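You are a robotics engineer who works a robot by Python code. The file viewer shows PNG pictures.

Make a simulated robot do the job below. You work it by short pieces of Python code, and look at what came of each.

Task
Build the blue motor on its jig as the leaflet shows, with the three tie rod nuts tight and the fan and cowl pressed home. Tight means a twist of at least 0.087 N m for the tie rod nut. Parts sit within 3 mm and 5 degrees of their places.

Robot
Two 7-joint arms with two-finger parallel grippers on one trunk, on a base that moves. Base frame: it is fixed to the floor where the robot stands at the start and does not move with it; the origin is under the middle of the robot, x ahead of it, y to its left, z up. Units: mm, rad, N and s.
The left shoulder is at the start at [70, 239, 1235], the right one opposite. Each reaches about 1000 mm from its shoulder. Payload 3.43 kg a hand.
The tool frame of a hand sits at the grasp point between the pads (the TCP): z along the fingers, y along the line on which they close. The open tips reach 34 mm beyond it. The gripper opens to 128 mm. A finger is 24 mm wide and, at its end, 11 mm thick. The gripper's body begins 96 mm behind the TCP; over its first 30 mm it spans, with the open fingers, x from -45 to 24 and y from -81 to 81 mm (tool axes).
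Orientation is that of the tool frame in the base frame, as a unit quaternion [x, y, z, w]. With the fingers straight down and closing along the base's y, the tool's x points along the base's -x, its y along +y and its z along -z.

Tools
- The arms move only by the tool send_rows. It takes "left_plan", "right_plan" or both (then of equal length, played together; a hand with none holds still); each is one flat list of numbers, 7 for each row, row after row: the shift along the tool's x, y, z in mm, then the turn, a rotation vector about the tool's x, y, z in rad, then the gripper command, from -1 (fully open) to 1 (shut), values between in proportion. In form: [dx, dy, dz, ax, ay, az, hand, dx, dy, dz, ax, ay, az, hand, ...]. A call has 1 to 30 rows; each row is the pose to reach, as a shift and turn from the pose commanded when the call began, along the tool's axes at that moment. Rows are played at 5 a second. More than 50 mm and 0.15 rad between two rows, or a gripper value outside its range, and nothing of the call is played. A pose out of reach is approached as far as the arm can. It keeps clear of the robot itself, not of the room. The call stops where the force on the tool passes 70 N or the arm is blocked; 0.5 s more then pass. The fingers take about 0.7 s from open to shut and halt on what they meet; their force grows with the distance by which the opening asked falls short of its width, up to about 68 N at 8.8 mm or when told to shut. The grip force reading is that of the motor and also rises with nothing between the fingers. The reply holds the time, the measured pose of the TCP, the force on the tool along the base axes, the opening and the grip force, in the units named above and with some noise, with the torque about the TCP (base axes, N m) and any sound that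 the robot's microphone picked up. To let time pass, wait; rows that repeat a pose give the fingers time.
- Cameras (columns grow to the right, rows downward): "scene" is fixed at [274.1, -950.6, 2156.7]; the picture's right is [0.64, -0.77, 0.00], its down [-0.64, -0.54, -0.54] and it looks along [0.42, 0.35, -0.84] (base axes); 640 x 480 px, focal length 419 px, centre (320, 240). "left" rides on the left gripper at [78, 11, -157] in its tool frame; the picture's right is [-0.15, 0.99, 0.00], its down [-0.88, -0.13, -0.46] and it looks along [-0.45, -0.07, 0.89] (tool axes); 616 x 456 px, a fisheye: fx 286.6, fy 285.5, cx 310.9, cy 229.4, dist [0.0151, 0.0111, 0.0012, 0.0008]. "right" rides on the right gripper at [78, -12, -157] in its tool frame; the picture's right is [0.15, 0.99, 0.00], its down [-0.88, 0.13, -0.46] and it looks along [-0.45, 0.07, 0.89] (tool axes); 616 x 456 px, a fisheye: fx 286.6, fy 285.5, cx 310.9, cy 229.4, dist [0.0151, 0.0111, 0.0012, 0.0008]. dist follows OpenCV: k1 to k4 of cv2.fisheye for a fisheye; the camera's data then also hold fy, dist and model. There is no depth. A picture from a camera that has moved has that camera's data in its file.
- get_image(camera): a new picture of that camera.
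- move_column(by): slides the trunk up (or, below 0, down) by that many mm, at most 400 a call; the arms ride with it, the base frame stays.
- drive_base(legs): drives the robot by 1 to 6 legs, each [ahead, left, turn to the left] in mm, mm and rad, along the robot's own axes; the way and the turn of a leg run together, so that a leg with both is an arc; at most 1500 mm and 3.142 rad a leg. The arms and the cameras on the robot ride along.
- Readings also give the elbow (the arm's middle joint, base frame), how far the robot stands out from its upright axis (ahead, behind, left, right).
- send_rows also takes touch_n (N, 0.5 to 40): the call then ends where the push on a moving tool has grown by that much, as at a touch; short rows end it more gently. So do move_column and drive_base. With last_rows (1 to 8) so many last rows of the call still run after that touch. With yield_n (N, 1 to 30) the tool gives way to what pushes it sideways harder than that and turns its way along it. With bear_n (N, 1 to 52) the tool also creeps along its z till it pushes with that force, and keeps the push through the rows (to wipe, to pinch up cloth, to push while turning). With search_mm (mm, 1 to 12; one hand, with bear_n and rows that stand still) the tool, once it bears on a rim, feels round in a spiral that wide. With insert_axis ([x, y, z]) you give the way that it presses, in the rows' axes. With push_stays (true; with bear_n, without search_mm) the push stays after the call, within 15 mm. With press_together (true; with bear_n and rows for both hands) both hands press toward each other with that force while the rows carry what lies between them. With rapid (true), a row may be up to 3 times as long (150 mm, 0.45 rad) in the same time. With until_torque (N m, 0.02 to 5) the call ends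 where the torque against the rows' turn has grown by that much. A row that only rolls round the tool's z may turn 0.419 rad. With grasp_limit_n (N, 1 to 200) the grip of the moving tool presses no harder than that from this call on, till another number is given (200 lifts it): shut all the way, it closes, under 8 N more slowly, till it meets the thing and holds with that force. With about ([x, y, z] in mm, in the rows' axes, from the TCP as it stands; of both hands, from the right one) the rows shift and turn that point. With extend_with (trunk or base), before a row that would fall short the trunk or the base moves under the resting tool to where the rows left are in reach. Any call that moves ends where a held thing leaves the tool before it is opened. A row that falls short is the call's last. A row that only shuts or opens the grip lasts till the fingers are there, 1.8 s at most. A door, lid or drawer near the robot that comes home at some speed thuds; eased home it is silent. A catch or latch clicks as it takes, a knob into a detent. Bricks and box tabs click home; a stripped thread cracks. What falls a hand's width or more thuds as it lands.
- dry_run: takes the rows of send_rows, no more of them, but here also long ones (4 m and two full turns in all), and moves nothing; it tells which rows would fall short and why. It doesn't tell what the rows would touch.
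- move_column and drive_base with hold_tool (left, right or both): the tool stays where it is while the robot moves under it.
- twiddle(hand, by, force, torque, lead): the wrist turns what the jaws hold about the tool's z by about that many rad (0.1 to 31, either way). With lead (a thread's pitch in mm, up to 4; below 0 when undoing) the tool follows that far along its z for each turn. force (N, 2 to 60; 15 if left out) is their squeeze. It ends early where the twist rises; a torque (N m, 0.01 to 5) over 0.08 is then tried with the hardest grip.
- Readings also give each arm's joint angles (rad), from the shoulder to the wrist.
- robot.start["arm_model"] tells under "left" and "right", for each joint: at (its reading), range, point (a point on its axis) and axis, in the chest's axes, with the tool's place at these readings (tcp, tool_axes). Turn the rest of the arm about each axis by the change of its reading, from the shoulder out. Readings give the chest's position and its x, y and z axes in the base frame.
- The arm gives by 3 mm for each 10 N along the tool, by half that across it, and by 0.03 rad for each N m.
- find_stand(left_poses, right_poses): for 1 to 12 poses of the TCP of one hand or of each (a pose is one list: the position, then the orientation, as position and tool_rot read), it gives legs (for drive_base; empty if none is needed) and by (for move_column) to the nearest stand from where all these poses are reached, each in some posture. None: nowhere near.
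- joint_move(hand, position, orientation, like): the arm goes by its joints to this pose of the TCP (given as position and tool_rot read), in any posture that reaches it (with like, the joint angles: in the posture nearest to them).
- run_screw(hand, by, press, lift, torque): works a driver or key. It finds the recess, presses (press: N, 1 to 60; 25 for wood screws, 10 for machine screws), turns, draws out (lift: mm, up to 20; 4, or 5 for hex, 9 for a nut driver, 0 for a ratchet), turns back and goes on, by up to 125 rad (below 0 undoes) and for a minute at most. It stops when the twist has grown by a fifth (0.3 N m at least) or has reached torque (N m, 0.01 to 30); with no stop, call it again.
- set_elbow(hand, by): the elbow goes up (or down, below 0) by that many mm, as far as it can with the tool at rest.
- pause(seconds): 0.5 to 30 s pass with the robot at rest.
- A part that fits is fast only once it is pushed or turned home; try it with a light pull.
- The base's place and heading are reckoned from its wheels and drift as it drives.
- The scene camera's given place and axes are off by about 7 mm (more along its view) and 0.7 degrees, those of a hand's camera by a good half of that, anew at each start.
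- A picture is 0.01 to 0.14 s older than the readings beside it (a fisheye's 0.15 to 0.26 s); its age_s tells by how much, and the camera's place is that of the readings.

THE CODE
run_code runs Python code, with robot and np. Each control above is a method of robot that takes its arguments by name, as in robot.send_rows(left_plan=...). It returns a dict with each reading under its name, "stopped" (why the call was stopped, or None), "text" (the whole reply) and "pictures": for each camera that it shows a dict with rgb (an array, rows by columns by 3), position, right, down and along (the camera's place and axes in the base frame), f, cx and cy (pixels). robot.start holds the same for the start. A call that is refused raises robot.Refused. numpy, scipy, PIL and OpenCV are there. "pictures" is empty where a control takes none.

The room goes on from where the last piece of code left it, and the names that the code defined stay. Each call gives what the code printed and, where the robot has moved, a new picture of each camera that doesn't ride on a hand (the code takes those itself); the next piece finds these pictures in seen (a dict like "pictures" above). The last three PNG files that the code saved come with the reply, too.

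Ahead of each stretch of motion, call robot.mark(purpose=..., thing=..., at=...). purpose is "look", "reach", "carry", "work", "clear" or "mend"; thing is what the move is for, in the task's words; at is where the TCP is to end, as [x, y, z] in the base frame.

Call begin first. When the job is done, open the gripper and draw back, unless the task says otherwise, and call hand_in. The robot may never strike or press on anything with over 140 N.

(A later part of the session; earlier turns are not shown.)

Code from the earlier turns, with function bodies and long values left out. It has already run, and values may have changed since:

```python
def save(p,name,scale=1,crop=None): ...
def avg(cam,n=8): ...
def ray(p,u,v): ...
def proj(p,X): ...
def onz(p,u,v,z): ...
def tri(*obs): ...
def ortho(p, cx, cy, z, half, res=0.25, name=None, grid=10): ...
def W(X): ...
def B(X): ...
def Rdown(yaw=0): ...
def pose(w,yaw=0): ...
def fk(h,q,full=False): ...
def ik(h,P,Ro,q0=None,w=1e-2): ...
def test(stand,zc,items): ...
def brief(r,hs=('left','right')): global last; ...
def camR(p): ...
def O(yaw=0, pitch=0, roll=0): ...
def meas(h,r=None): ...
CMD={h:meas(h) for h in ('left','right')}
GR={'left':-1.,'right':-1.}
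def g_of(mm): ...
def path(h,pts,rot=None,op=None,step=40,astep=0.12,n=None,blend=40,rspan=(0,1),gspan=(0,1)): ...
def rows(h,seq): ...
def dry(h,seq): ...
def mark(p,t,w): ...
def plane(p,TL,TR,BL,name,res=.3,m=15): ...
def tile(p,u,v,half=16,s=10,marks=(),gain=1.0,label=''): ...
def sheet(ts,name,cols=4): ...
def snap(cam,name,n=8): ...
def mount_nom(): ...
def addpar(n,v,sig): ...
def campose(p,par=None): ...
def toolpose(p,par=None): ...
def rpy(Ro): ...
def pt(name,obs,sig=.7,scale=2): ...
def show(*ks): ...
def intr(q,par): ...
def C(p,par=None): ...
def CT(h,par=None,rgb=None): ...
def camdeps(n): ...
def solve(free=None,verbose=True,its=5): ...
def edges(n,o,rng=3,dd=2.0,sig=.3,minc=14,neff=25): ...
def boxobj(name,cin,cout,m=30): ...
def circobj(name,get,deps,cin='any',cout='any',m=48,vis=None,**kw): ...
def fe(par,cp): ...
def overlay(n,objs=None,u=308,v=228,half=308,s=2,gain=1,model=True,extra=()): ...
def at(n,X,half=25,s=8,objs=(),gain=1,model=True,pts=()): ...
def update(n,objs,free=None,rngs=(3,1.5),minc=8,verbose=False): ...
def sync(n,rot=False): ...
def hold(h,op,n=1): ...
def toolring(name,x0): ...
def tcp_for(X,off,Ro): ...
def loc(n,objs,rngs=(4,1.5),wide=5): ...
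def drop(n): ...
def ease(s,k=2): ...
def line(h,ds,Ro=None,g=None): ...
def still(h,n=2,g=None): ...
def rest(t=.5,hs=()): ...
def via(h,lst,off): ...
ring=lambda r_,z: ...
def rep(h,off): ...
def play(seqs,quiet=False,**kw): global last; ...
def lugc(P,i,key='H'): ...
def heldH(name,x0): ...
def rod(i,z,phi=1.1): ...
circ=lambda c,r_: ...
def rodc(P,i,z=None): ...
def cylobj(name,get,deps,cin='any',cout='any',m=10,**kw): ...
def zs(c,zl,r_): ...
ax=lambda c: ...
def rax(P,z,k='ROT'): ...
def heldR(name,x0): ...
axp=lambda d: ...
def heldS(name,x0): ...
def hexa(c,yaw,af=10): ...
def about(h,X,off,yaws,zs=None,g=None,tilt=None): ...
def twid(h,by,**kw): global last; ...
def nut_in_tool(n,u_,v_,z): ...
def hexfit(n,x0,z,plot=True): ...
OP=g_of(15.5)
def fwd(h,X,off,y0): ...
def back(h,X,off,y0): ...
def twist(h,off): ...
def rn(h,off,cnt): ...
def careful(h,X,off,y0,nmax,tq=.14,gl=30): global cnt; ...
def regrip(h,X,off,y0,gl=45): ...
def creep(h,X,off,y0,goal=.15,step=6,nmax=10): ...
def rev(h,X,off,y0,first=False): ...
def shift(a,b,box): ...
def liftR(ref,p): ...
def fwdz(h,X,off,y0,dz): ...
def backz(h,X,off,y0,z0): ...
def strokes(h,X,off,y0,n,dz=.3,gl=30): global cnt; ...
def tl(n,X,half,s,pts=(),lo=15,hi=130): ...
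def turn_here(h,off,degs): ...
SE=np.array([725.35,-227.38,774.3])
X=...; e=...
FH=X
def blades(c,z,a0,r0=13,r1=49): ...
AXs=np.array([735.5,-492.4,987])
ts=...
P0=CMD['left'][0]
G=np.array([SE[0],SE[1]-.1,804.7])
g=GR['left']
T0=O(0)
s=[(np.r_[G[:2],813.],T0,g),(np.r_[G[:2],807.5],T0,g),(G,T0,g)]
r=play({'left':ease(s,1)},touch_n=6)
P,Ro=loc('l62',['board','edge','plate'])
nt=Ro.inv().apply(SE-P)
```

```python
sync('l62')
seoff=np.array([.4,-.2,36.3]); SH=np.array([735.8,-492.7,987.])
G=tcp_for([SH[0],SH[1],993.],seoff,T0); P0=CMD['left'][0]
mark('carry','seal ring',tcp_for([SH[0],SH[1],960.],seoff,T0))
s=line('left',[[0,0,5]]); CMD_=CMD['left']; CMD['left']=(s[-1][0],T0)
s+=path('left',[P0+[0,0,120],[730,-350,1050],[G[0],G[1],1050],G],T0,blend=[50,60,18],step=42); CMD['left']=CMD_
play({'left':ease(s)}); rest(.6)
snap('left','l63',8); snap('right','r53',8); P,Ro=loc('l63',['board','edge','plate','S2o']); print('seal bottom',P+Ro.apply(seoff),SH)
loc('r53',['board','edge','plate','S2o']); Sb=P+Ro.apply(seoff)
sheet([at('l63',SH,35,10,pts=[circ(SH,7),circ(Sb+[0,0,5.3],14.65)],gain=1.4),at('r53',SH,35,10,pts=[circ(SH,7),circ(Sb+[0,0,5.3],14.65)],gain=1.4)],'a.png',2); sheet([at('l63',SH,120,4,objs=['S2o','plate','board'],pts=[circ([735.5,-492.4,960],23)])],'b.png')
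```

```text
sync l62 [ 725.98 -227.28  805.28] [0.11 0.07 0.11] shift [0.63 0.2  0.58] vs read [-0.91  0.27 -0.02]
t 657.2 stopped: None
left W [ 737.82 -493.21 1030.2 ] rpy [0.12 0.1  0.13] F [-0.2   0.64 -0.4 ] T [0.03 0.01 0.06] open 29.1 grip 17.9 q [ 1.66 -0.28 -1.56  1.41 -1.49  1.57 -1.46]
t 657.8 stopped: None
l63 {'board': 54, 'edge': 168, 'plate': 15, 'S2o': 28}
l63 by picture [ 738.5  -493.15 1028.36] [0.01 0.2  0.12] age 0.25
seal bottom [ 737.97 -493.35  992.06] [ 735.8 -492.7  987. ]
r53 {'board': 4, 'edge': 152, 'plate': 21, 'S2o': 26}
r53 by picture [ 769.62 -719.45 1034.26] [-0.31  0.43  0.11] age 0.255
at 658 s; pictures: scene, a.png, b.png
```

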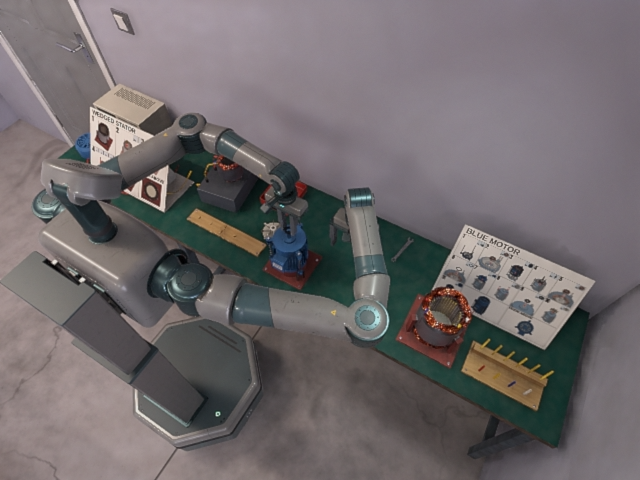

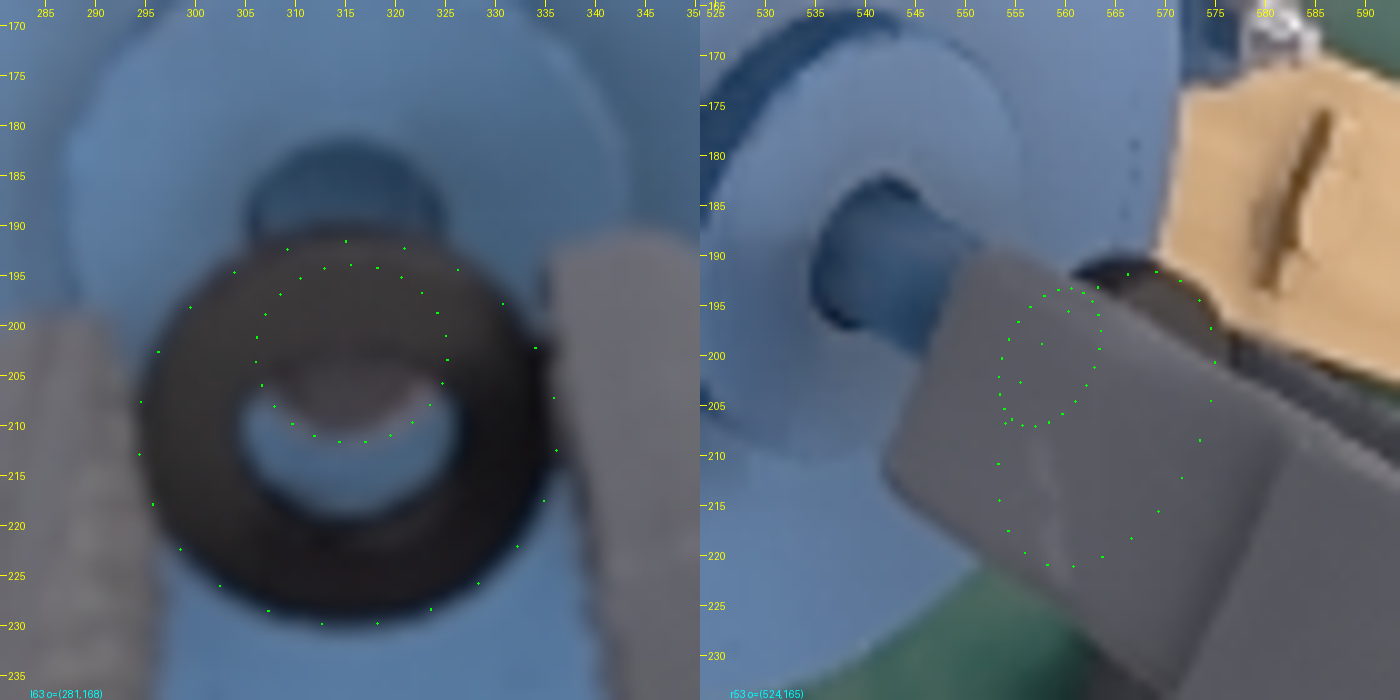

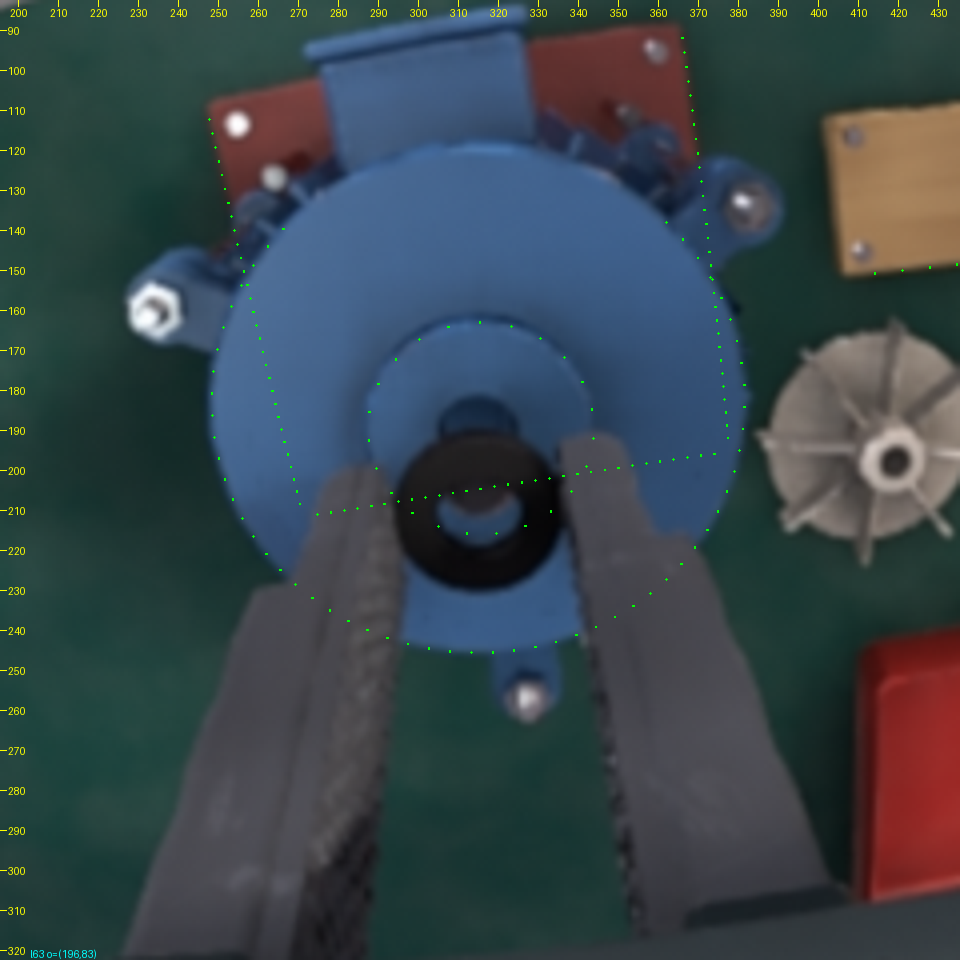

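```python
sync('l63'); SH=np.array([735.95,-493.0,987.])
s=[(tcp_for([SH[0],SH[1],z],seoff,T0),T0,1.0) for z in (991,989.5,988,986,983,979,974,969,965,962.5,961,960,959,958.3)]
play({'left':s},touch_n=3); rep('left',seoff)
```

```text
sync l63 [ 738.5  -493.15 1028.36] [0.01 0.2  0.12] shift [ 2.3  -0.65 -0.94] vs read [ 0.33 -0.19 -1.74]
t 659.6 stopped: stopped in row 7 (left hand): the force on the tool changed by as much as was asked; the commanded pose now lies on the row's line, as far along as the tool got
left W [ 735.19 -492.57 1021.7 ] rpy [0.01 0.11 0.13] F [-0.21  0.54 -0.6 ] T [0.01 0.02 0.  ] open 29.1 grip 18.2 q [ 1.65 -0.28 -1.57  1.41 -1.49  1.56 -1.46]
   >> ["stopped in row 7 (left hand): the force on the tool changed by as much as was asked; the commanded pose now lies on the row's line, as far along as the tool got"]
pt [ 734.72 -492.76  985.4 ] cmd [ 734.79 -492.77  985.4 ] rpy [0.01 0.11 0.13] F [-0.21  0.54 -0.6 ] T [0.01 0.02 0.  ] open 29.1 stopped in row 7 (left hand): the force on the tool changed by as much as was asked; the commanded pose now lies on the row's line, as far along as the tool got []
at 660 s; pictures: scene
```

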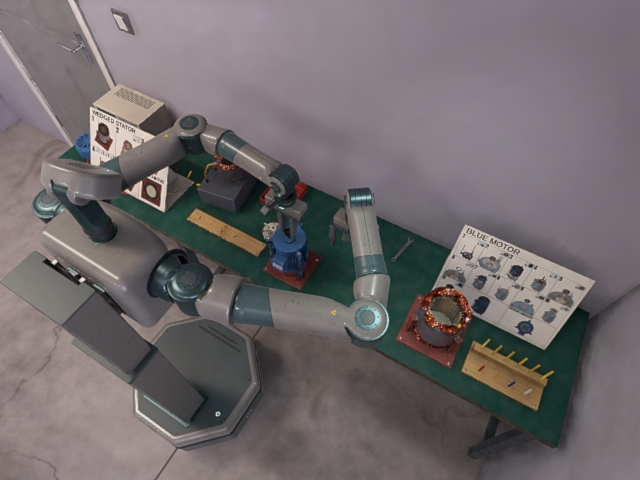

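```python
snap('left','l64',8); snap('right','r54',8); P,Ro=loc('l64',['board','edge','plate','S2o']); print('seal bottom',P+Ro.apply(seoff),SH)
loc('r54',['board','edge','plate','S2o']); Sb=P+Ro.apply(seoff)
sheet([at('l64',SH,35,10,pts=[circ(SH,7),circ(Sb+[0,0,5.3],14.65)],gain=1.4),at('r54',SH,35,10,pts=[circ(SH,7),circ(Sb+[0,0,5.3],14.65)],gain=1.4)],'a.png',2)
```

```text
l64 {'board': 56, 'edge': 163, 'plate': 13, 'S2o': 26}
l64 by picture [ 736.39 -493.78 1019.04] [0.09 0.18 0.12] age 0.253
seal bottom [ 735.88 -493.92  982.74] [ 735.95 -493.    987.  ]
r54 {'board': 0, 'edge': 152, 'plate': 19, 'S2o': 26}
r54 by picture [ 770.09 -719.4  1033.99] [-0.33  0.47  0.12] age 0.257
at 660 s; pictures: a.png
```

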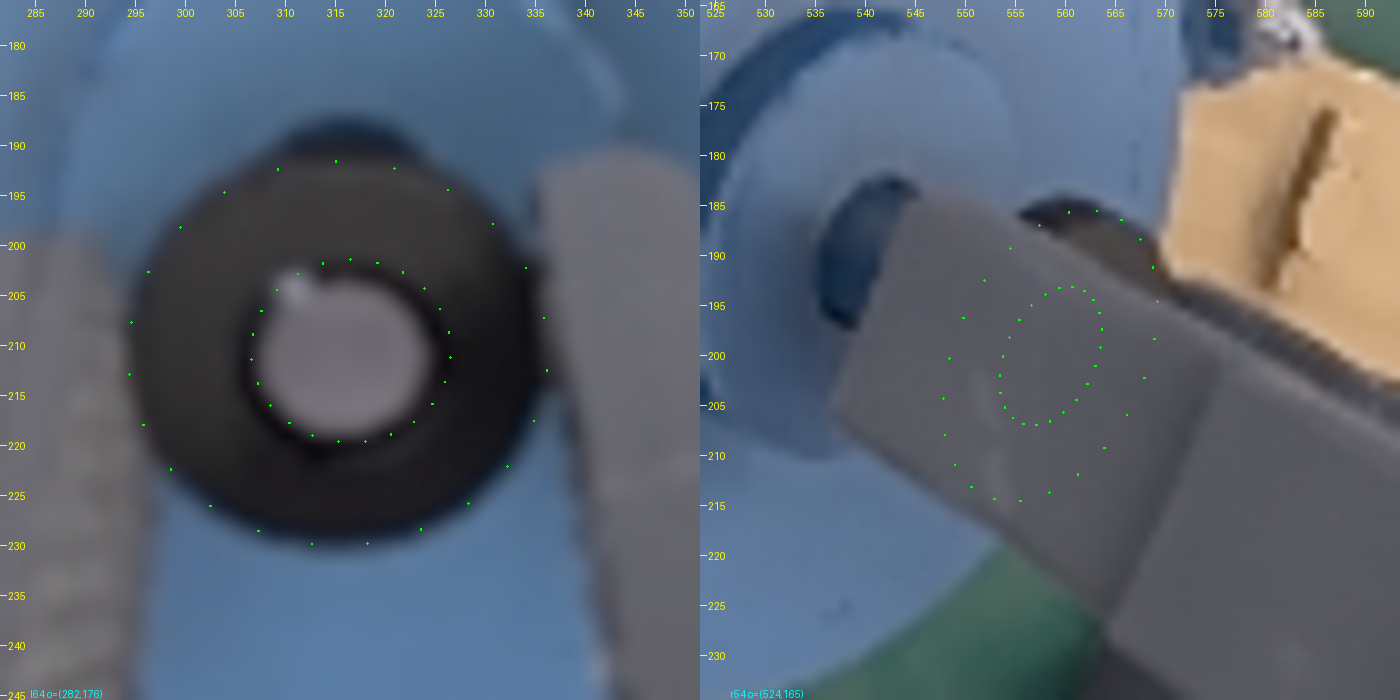

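```python
play({'left':line('left',[[0,.2,-z] for z in (1.5,4.5,8.5,12.5,16.5,19.5,21.3,22.5,23.5,24.3,25,25.7)])},touch_n=5); rep('left',seoff)
snap('left','l65',8); snap('right','r55',8); P,Ro=loc('l65',['board','edge','plate','S2o']); print('seal bottom',P+Ro.apply(seoff),SH)
loc('r55',['board','edge','plate','S2o']); Sb=P+Ro.apply(seoff)
sheet([at('l65',SH,35,10,pts=[circ(SH,7),circ(Sb+[0,0,5.3],14.65)],gain=1.4),at('r55',SH-[0,0,20],35,10,pts=[circ(SH,7),circ(Sb+[0,0,5.3],14.65)],gain=1.4)],'a.png',2)
```

```text
t 663.2 stopped: None
left W [ 735.68 -493.26  996.2 ] rpy [0.   0.   0.13] F [ 1.35 -0.43  0.6 ] T [-0.01 -0.08  0.03] open 29.1 grip 18.2 q [ 1.62 -0.28 -1.6   1.42 -1.52  1.53 -1.45]
pt [ 735.28 -493.46  959.9 ] cmd [ 734.79 -492.57  959.7 ] rpy [0.   0.   0.13] F [ 1.35 -0.43  0.6 ] T [-0.01 -0.08  0.03] open 29.1  []
l65 {'board': 53, 'edge': 156, 'plate': 15, 'S2o': 26}
l65 by picture [ 735.85 -492.62  995.27] [-0.01  0.13  0.12] age 0.245
seal bottom [ 735.36 -492.83  958.97] [ 735.95 -493.    987.  ]
r55 {'board': 0, 'edge': 153, 'plate': 20, 'S2o': 26}
r55 by picture [ 769.7  -719.25 1034.09] [-0.32  0.44  0.12] age 0.249
at 663 s; pictures: scene, a.png
```

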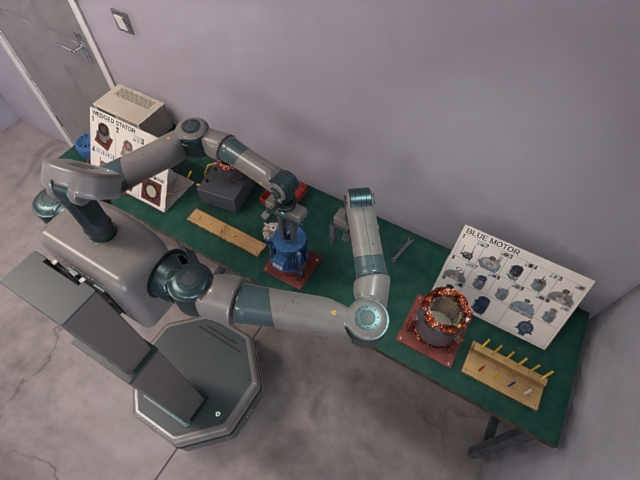

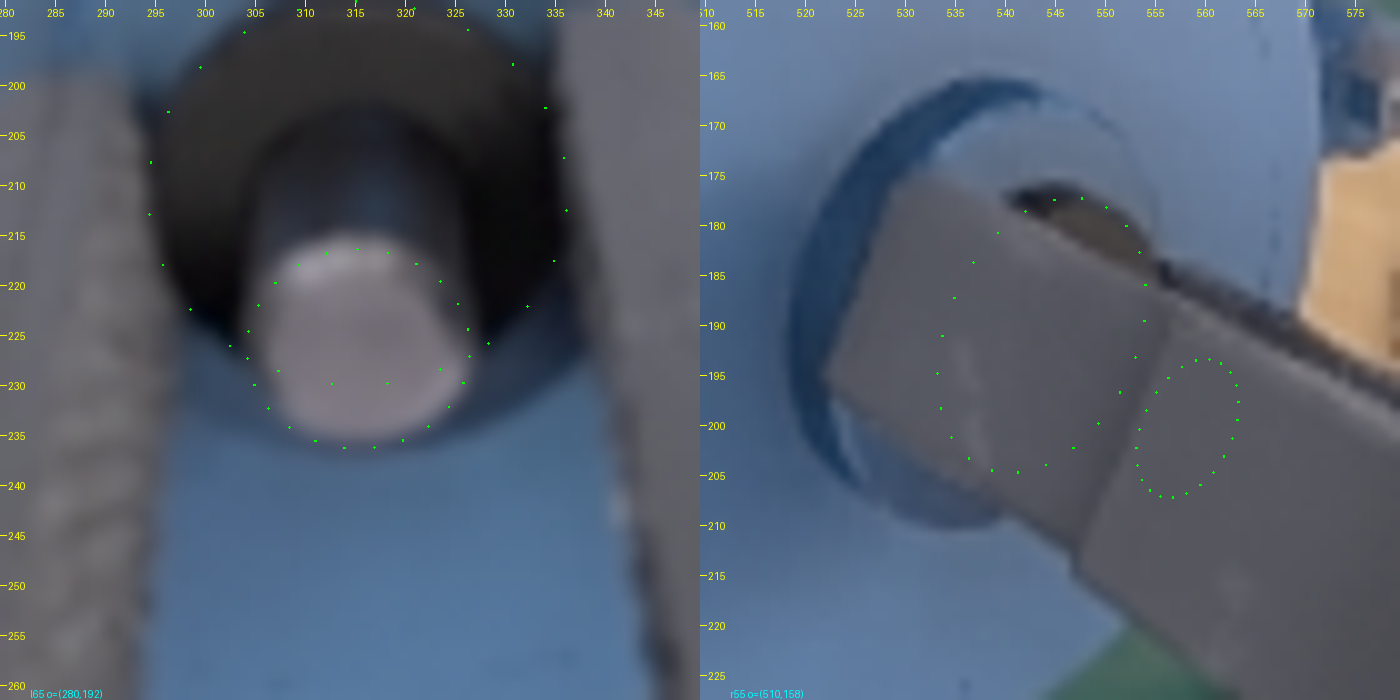

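```python
play({'left':line('left',[[.15,0,-z] for z in (.6,1.2,1.8,2.4,3)])},touch_n=4); rep('left',seoff)
snap('left','l66',8); P,Ro=loc('l66',['board','edge','plate','S2o']); print('seal bottom',P+Ro.apply(seoff),SH); Sb=P+Ro.apply(seoff)
sheet([at('l66',Sb,35,10,pts=[circ(SH,7),circ(Sb+[0,0,5.3],14.65)],gain=1.4)],'a.png',2)
```

```text
t 664.5 stopped: None
left W [ 734.93 -492.32  995.5 ] rpy [-0.12 -0.1   0.13] F [ 3.2  -1.46  4.1 ] T [ 0.03 -0.06 -0.02] open 29.1 grip 18.3 q [ 1.62 -0.28 -1.6   1.42 -1.53  1.53 -1.45]
pt [ 734.59 -492.6   959.2 ] cmd [ 734.94 -492.57  956.7 ] rpy [-0.12 -0.1   0.13] F [ 3.2  -1.46  4.1 ] T [ 0.03 -0.06 -0.02] open 29.1  []
l66 {'board': 56, 'edge': 153, 'plate': 15, 'S2o': 25}
l66 by picture [ 735.46 -492.72  994.65] [-0.03 -0.    0.14] age 0.242
seal bottom [ 735.06 -492.94  958.35] [ 735.95 -493.    987.  ]
at 665 s; pictures: scene, a.png
```

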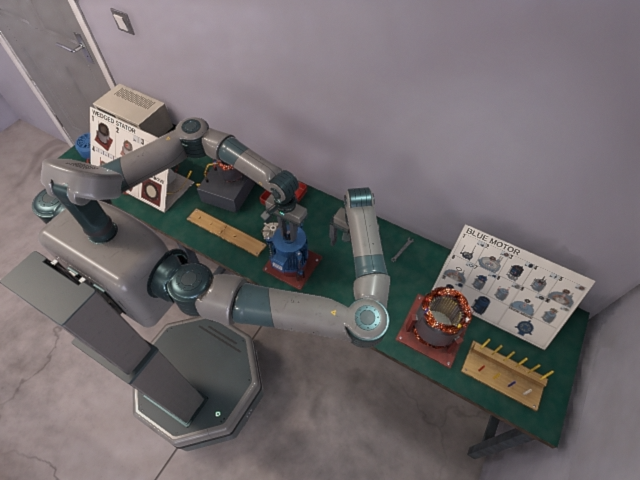

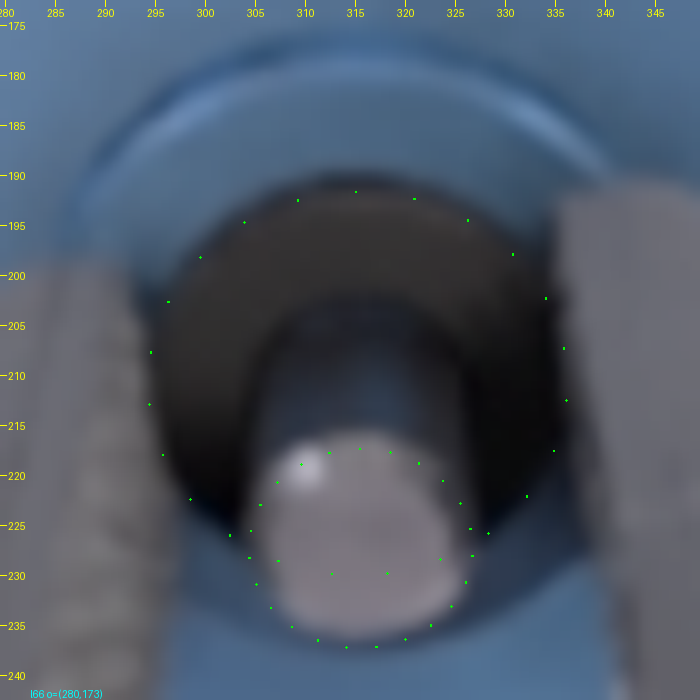

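```python
print(tri((C('l30'),513.5,55.5),(C('l40'),397,50.5),(C('l28'),563,62),(C('l39'),392.7,51.5),(C('l31'),526,53.7)))
print(tri((C('l30'),567.5,75.3),(C('l40'),485,68),(C('l28'),605,81),(C('l39'),476.5,67.8),(C('l31'),582,75.7)))
CMD['left']=(toolpose('l66')[0]+[-.3,.2,-1.6],T0); P0=CMD['left'][0]
G=np.array([FH[0],FH[1],828.])
mark('reach','fan',[FH[0],FH[1],811])
GR['left']=g_of(42)
s=still('left',1)+path('left',[P0+[0,0,48],[800,-385,1040],[G[0],G[1],960],G],T0,blend=[14,50,45],step=40)
for q in s: print(q[0])
dry('left',s)
play({'left':ease(s)}); rest(.5)
snap('left','l67',8); P,Ro=loc('l67',['board','edge','plate']); print('hub in tool',Ro.inv().apply(FH-P))
snap('right','r56',8); loc('r56',['board','edge','plate','S2o'])
sheet([at('l67',FH,70,5,pts=[circ(FH,13),circ(FH,6.5)],gain=1.),at('r56',SH-[0,0,20],35,10,pts=[circ(SH,7),circ([SH[0],SH[1],963.8],14.65)],gain=1.4)],'a.png',2)
```

```text
(array([ 829.85, -331.76,  774.88]), array([0.56, 0.25, 0.53, 0.48, 0.24]))
(array([ 819.5 , -394.12,  774.92]), array([0.17, 0.19, 0.24, 0.05, 0.23]))
[ 735.16 -492.52  993.05]
[ 735.16 -492.52 1005.85]
[ 735.38 -492.16 1031.41]
[ 752.78 -463.3  1040.77]
[ 772.6  -430.44 1040.44]
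[ 792.21 -398.31 1034.22]
[ 808.87 -372.17 1012.27]
[ 820.03 -355.68  979.6 ]
[ 826.38 -346.4   943.01]
[ 827.76 -344.38  904.77]
[ 827.76 -344.38  866.38]
[ 827.76 -344.38  840.79]
[ 827.76 -344.38  828.  ]
every row is in reach
t 668.4 stopped: None
left W [ 826.76 -343.78  829.3 ] rpy [ 0.11 -0.01  0.02] F [0.3  0.56 0.  ] T [0.03 0.   0.01] open 42.2 grip 0.1 q [ 1.38  0.04 -1.76  1.47 -1.75  1.36 -1.68]
t 668.9 stopped: None
l67 {'board': 42, 'edge': 2, 'plate': 30}
l67 by picture [ 826.16 -342.99  829.53] [-0.02  0.07  0.17] age 0.228
hub in tool [-1.65 -1.38 42.73]
r56 {'board': 14, 'edge': 150, 'plate': 17, 'S2o': 31}
r56 by picture [ 769.63 -719.44 1034.13] [-0.29  0.43  0.1 ] age 0.233
at 669 s; pictures: scene, a.png
```

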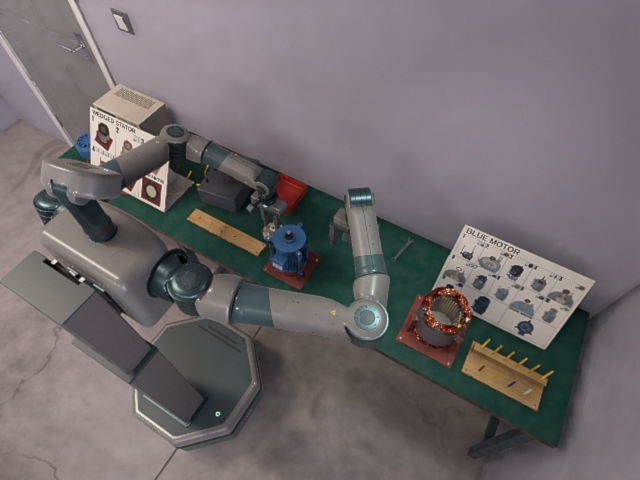

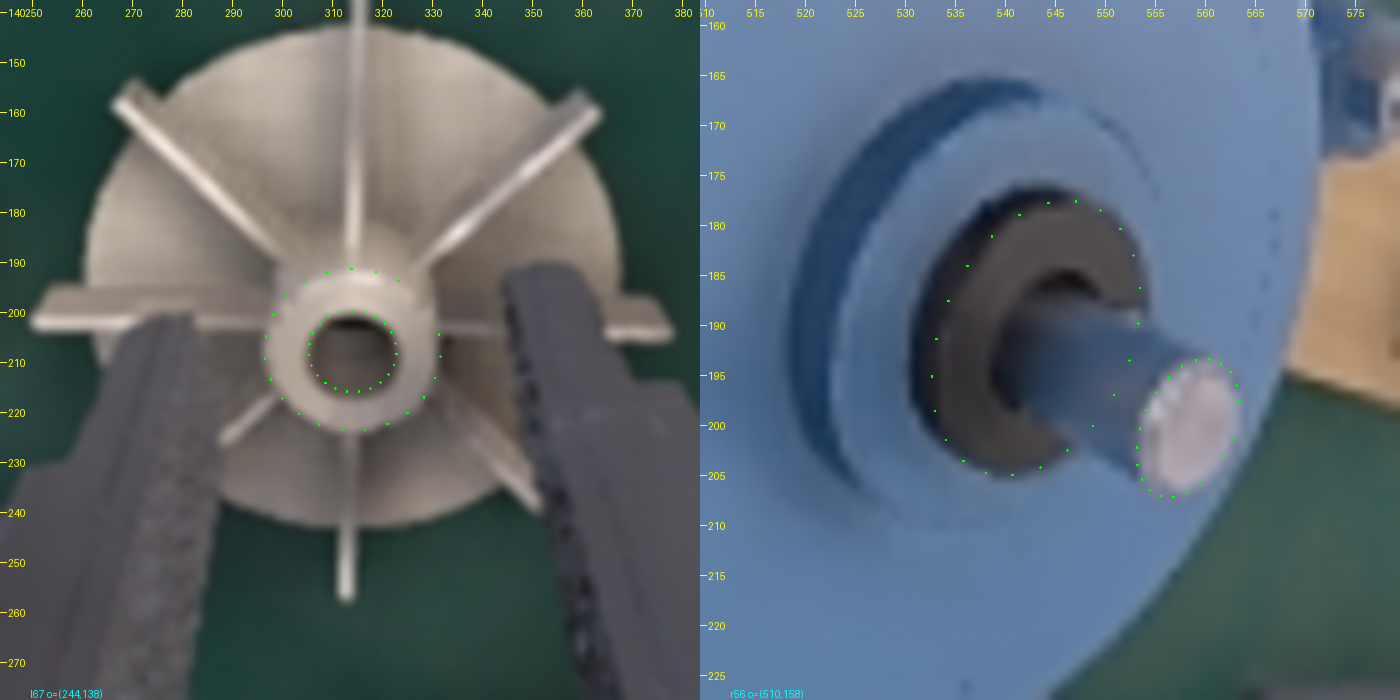

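```python
sync('l67')
G=np.array([FH[0],FH[1],810.5]); g=GR['left']
s=[(np.r_[G[:2],824.],T0,g),(np.r_[G[:2],817],T0,g),(np.r_[G[:2],812.5],T0,g),(G,T0,g)]
r=play({'left':ease(s,1)},touch_n=5); rep('left',[0,0,34])
if not r['stopped']:
    play({'left':still('left',2,1.0)},grasp_limit_n=50); rep('left',[0,0,34])
snap('left','l68',8); P,Ro=loc('l68',['board','edge','plate']); nt=Ro.inv().apply(FH-P); print('hub in tool',nt)
sheet([at('l68',FH,30,12,pts=[circ(FH,13),circ(FH,6.5)],gain=1.)],'a.png',2)
```

```text
sync l67 [ 826.16 -342.99  829.53] [-0.02  0.07  0.17] shift [-1.6   1.4   1.53] vs read [-0.23 -0.59  0.33]
t 670.2 stopped: None
left W [ 827.78 -346.09  811.5 ] rpy [0.01 0.11 0.13] F [-0.23 -0.77  1.4 ] T [-0.02 -0.02 -0.01] open 41.8 grip 0.1 q [ 1.36  0.03 -1.77  1.44 -1.76  1.34 -1.69]
pt [ 827.72 -346.08  777.5 ] cmd [ 827.76 -344.38  776.5 ] rpy [0.01 0.11 0.13] F [-0.23 -0.77  1.4 ] T [-0.02 -0.02 -0.01] open 41.8  []
t 671.5 stopped: None
left W [ 827.93 -345.81  811.7 ] rpy [0.01 0.11 0.13] F [1.88 0.9  3.3 ] T [-0.08 -0.01  0.03] open 24.0 grip 45.6 q [ 1.36  0.03 -1.77  1.44 -1.76  1.34 -1.69]
pt [ 827.87 -345.8   777.7 ] cmd [ 827.76 -344.38  776.5 ] rpy [0.01 0.11 0.13] F [0.43 0.18 3.1 ] T [-0.08 -0.01  0.03] open 24.0  []
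l68 {'board': 42, 'edge': 0, 'plate': 25}
l68 by picture [ 827.86 -345.28  812.02] [0.12 0.07 0.19] age 0.226
hub in tool [ 0.06  0.85 25.22]
at 671 s; pictures: scene, a.png
```

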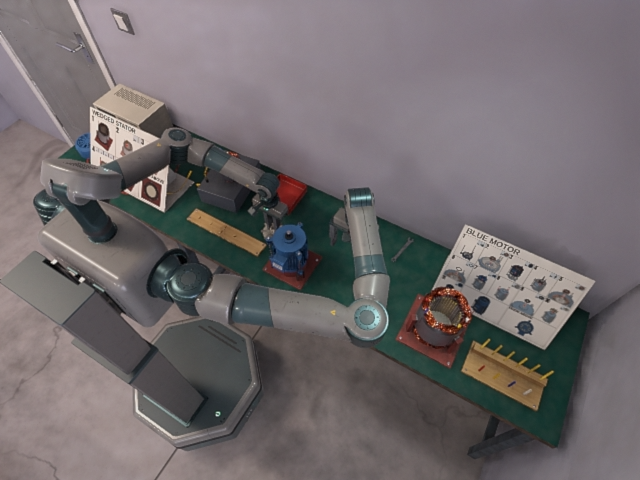

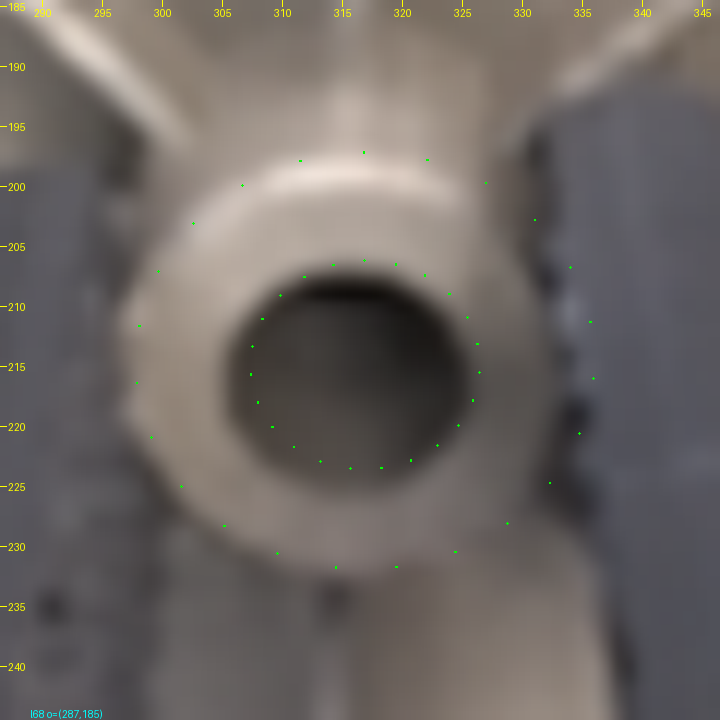

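```python
CMD['left']=(toolpose('l68')[0]-[0,0,1.1],T0); P0=CMD['left'][0]
nt=nut_in_tool('l68',315.3,216.3,24.5); print(nt)
faoff=np.array([nt[0],nt[1],54.3])
G=tcp_for([SH[0],SH[1],993.5],faoff,T0)
mark('carry','fan',tcp_for([SH[0],SH[1],985.],faoff,T0))
s=path('left',[P0+[0,0,150],[805,-385,1068],[G[0],G[1],1068],G],T0,blend=[50,50,18],step=42)
for q in s: print(q[0])
play({'left':ease(s)}); r=rest(.6,('left',))
snap('left','l69',10); snap('right','r57',10); P,Ro=loc('l69',['board','edge','plate','S2o']); print('fan bottom',P+Ro.apply(faoff),SH)
loc('r57',['board','edge','plate','S2o']); Sb=P+Ro.apply(faoff)
sheet([at('l69',SH,90,5,objs=['S2o'],pts=[circ(Sb+[0,0,2],44),circ(Sb+[0,0,17.6],50.4),circ(Sb+[0,0,29.5],7)],gain=1.2),at('r57',SH,75,6,pts=[circ(SH,7),circ(Sb+[0,0,2],44),circ(Sb+[0,0,17.6],50.4)],gain=1.2)],'a.png',2)
```

```text
[-0.38 -0.35 24.5 ]
[ 827.86 -345.28  824.11]
[ 827.86 -345.28  850.49]
[ 827.86 -345.28  890.06]
[ 827.5  -345.9   929.62]
[ 824.4  -351.28  968.65]
[ 818.19 -362.08 1006.17]
[ 809.1  -377.57 1041.28]
[ 792.35 -404.44 1063.93]
[ 771.21 -437.39 1068.  ]
[ 749.76 -470.65 1068.  ]
[ 736.83 -490.68 1060.62]
[ 735.57 -492.65 1047.8 ]
t 674.5 stopped: None
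left W [ 736.27 -493.97 1046.9 ] rpy [0.12 0.1  0.13] F [-0.81  0.04  0.1 ] T [-0.06 -0.01  0.04] open 24.0 grip 46.2 q [ 1.69 -0.28 -1.54  1.4  -1.46  1.59 -1.46]
t 675.1 stopped: None
left W [ 736.47 -494.   1046.7 ] rpy [0.12 0.1  0.13] F [-0.05 -0.9   0.7 ] T [-0.03 -0.    0.  ] open 24.0 grip 46.1 q [ 1.68 -0.28 -1.54  1.4  -1.46  1.59 -1.46]
   mean F [ 0.19  0.19 -0.22]
l69 {'board': 55, 'edge': 168, 'plate': 14, 'S2o': 11}
l69 by picture [ 736.56 -494.25 1046.11] [0.26 0.14 0.1 ] age 0.228
fan bottom [ 736.81 -494.35  991.81] [ 735.95 -493.    987.  ]
r57 {'board': 3, 'edge': 151, 'plate': 21, 'S2o': 13}
r57 by picture [ 769.44 -720.32 1034.25] [-0.33  0.39  0.11] age 0.232
at 675 s; pictures: scene, a.png
```

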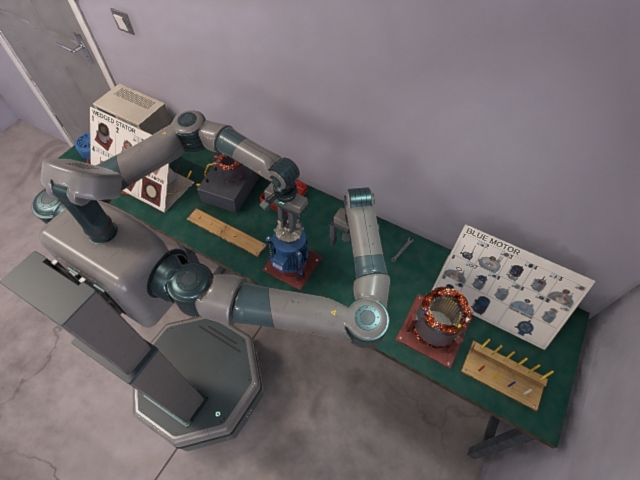

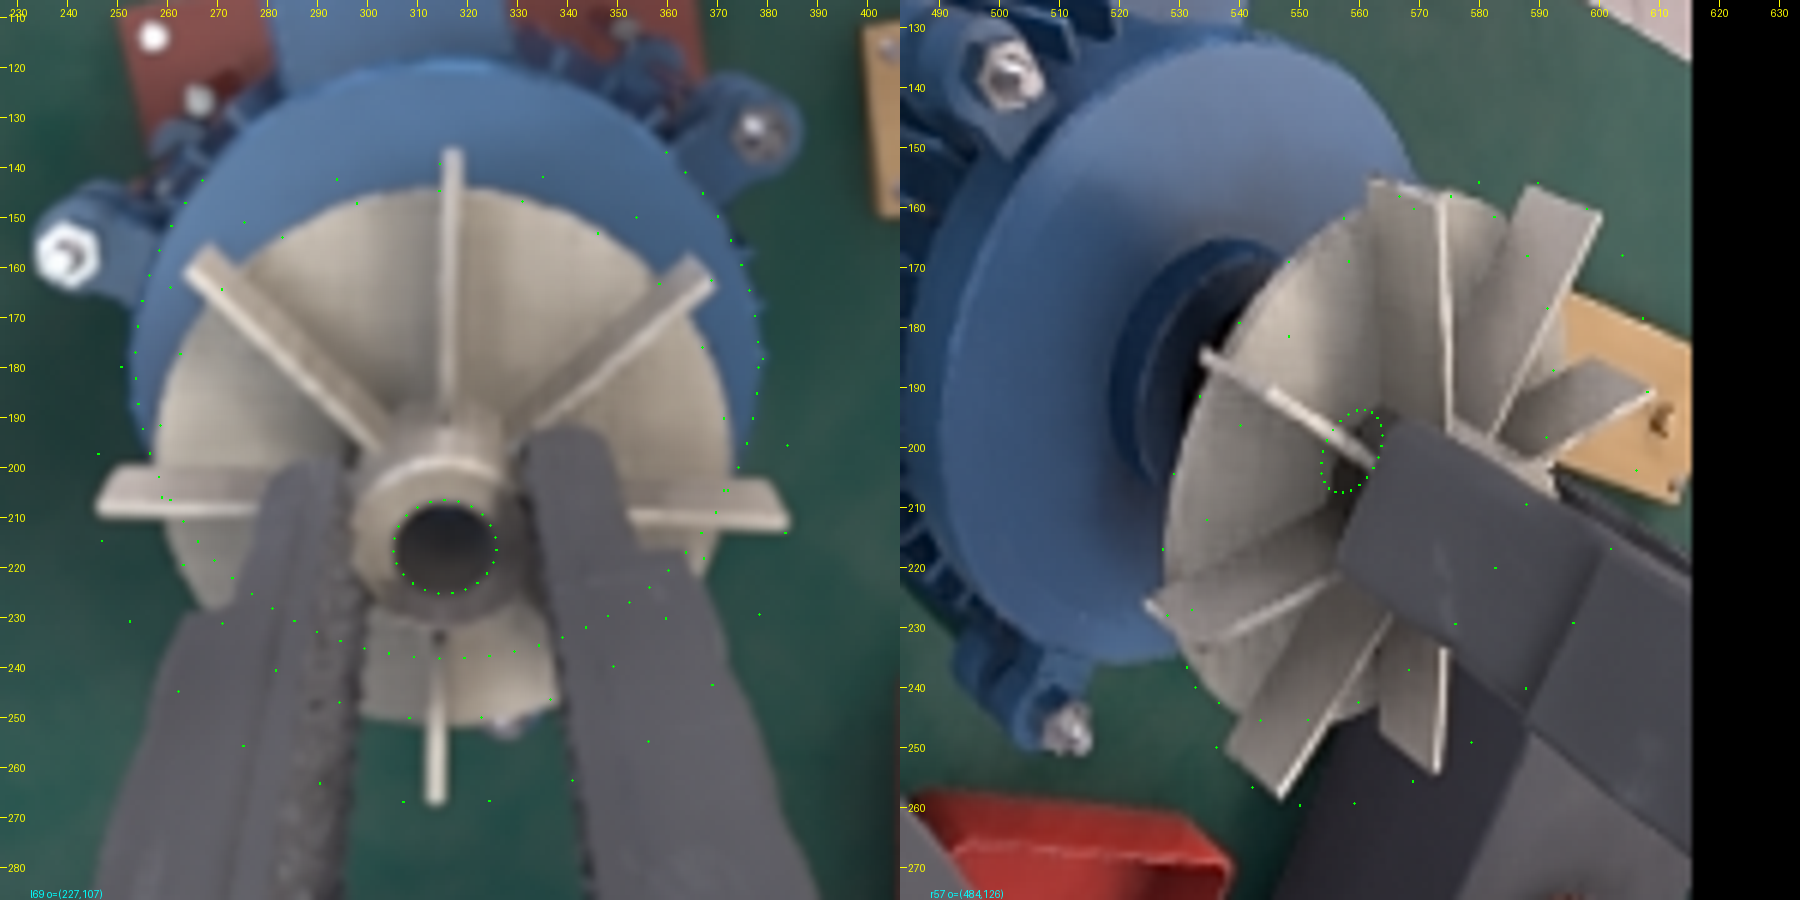

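```python
sync('l69'); SH=np.array([735.7,-493.0,987.])
s=[(tcp_for([SH[0],SH[1],z],faoff,T0),T0,1.0) for z in (991,989.5,988,986.5,985,983,980,976,972,969,967,965.5,964.5)]
play({'left':s},touch_n=6); rep('left',faoff)
snap('left','l70',8); P,Ro=loc('l70',['board','edge','plate','S2o']); print('fan bottom',P+Ro.apply(faoff),SH)
```

```text
sync l69 [ 736.56 -494.25 1046.11] [0.26 0.14 0.1 ] shift [ 0.99 -1.6  -1.69] vs read [ 0.09 -0.25 -0.59]
t 677.9 stopped: None
left W [ 734.83 -491.69 1021.1 ] rpy [0.01 0.11 0.13] F [ 0.51 -1.2   2.2 ] T [-0.11 -0.02 -0.02] open 24.4 grip 46.1 q [ 1.65 -0.27 -1.57  1.42 -1.5   1.56 -1.45]
pt [ 735.11 -492.04  966.8 ] cmd [ 735.7 -493.   964.5] rpy [0.01 0.11 0.13] F [ 0.51 -1.2   2.2 ] T [-0.11 -0.02 -0.02] open 24.4  []
l70 {'board': 55, 'edge': 164, 'plate': 14, 'S2o': 18}
l70 by picture [ 735.73 -492.42 1020.55] [0.13 0.09 0.09] age 0.238
fan bottom [ 736.03 -492.64  966.24] [ 735.7 -493.   987. ]
at 678 s; pictures: scene
```

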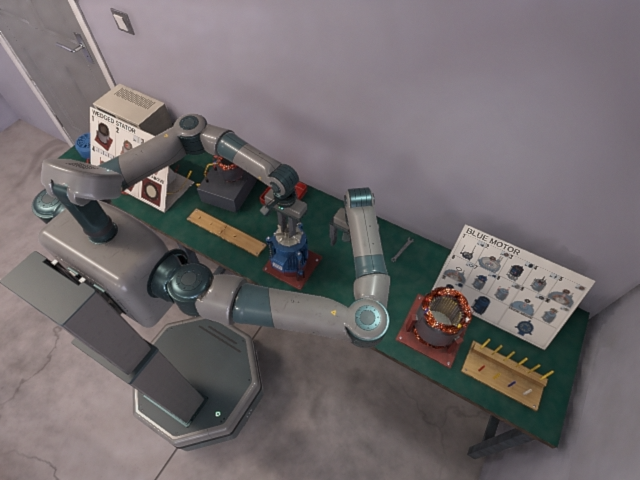

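```python
mark('work','fan',tcp_for([SH[0],SH[1],963.7],faoff,T0))
r=play({'left':still('left',10)},bear_n=45); rep('left',faoff)
snap('left','l71',8); P,Ro=loc('l71',['board','edge','plate','S2o']); print('fan bottom',P+Ro.apply(faoff),SH)
snap('right','r58',8); loc('r58',['board','edge','plate','S2o']); Sb=P+Ro.apply(faoff)
sheet([at('l71',SH,90,5,objs=['S2o'],pts=[circ(Sb+[0,0,2],44),circ(Sb+[0,0,17.6],50.4),circ(Sb+[0,0,29.5],7)],gain=1.2),at('r58',SH-[0,0,20],75,6,pts=[circ(Sb+[0,0,2],44),circ(Sb+[0,0,17.6],50.4)],gain=1.2)],'a.png',2)
```

```text
t 680.1 stopped: None
left W [ 735.11 -491.84 1019.3 ] rpy [-0.26 -0.32  0.36] F [ 2.25  0.73 44.7 ] T [0.14 0.07 0.03] open 24.4 grip 41.1 q [ 1.64 -0.28 -1.57  1.41 -1.5   1.55 -1.46]
   >> ['heard: snap']
pt [ 735.8  -492.44  965.01] cmd [ 735.7  -493.    952.78] rpy [-0.26 -0.32  0.36] F [ 1.46 -0.79 34.91] T [0.14 0.07 0.03] open 24.4  ['heard: snap']
l71 {'board': 55, 'edge': 162, 'plate': 16, 'S2o': 17}
l71 by picture [ 734.85 -492.73 1018.43] [-0.21 -0.4   0.27] age 0.233
fan bottom [ 735.62 -493.27  964.14] [ 735.7 -493.   987. ]
r58 {'board': 2, 'edge': 153, 'plate': 21, 'S2o': 9}
r58 by picture [ 768.27 -720.46 1035.19] [-0.38  0.33  0.12] age 0.237
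at 680 s; pictures: scene, a.png
```

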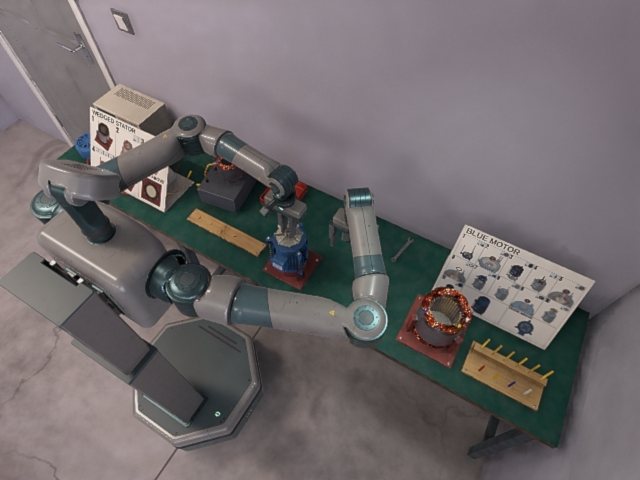

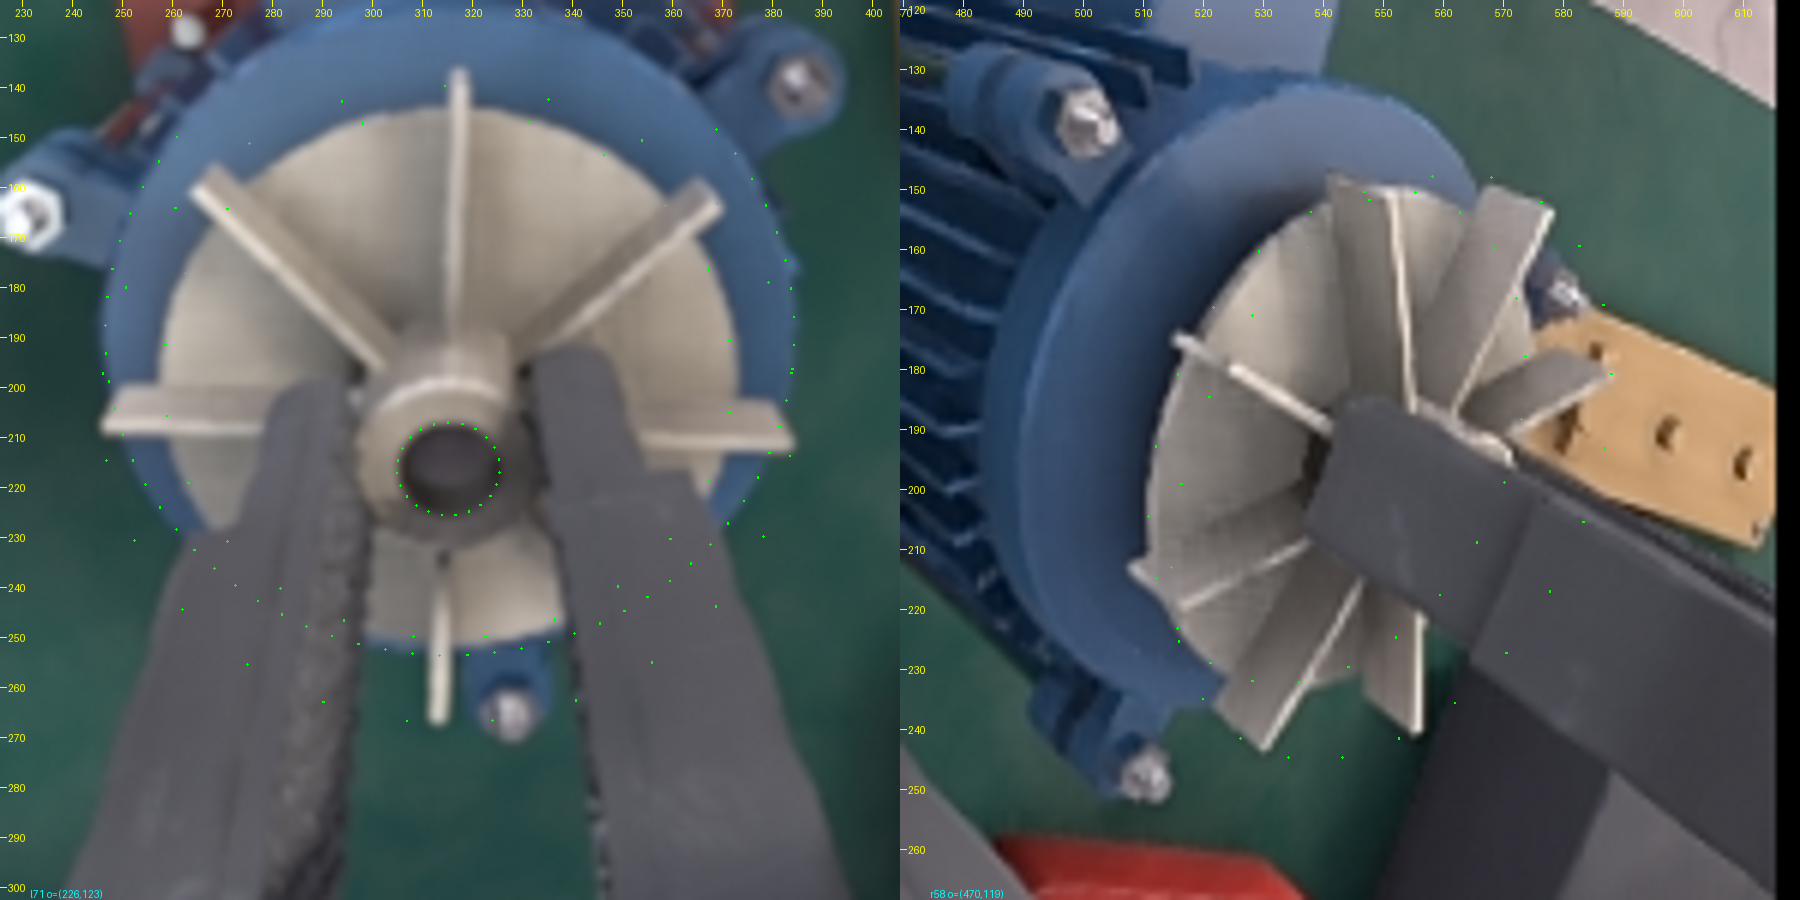

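```python
r=rest(.5,('left',)); Fz=W(r['left_mean force'])[2]; print(Fz)
P,Ro=meas('left'); CMD['left']=(np.array([CMD['left'][0][0],CMD['left'][0][1],P[2]-.8-.32*Fz]),T0); print(CMD['left'][0])
```

```text
t 680.6 stopped: None
left W [ 735.11 -491.84 1019.3 ] rpy [-0.26 -0.32  0.36] F [ 0.31  0.66 44.3 ] T [0.16 0.04 0.03] open 24.4 grip 41.0 q [ 1.64 -0.28 -1.57  1.41 -1.5   1.55 -1.46]
   mean F [ 0.59  0.38 44.23]
44.22999999999999
[ 735.32 -492.65 1004.35]
at 681 s; pictures: scene
```

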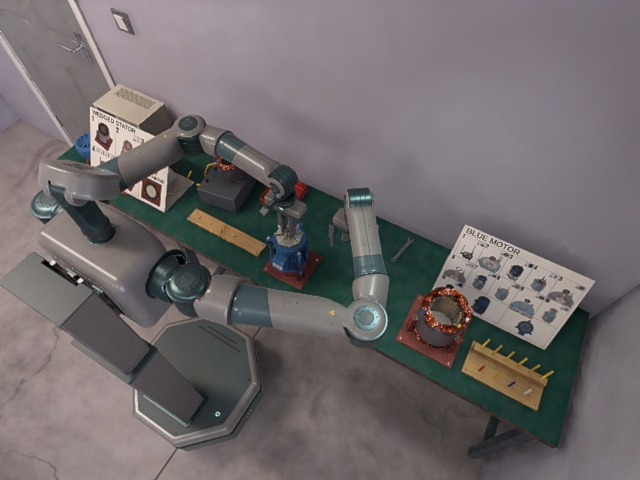

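```python
def Fm(h): return W(last.get(h+'_mean force',last[h+'_wrist_force']))
play({'left':line('left',[[0,0,3],[0,0,7]])},quiet=True); rep('left',faoff); F1=Fm('left')[2]
k=7/(Fz-F1); print('mm/N',k)
if .2<k<.5:
    d=(F1+5)*k
    play({'left':line('left',[[0,0,d*.45],[0,0,d*.8],[0,0,d]])},quiet=True); rep('left',faoff)
```

```text
pt [ 735.98 -492.47  965.  ] cmd [ 735.7  -493.    957.05] rpy [-0.13 -0.22  0.36] F [-0.15 -0.89 30.  ] T [0.08 0.07 0.04] open 24.4  []
mm/N 0.4919184820801127
   >> ['heard: pop']
pt [ 736.42 -492.25  972.  ] cmd [ 735.7  -493.    974.26] rpy [-0.12 -0.1   0.24] F [ 1.83 -2.34 -0.9 ] T [-0.11 -0.08  0.01] open 24.4  ['heard: pop']
at 682 s; pictures: scene
```

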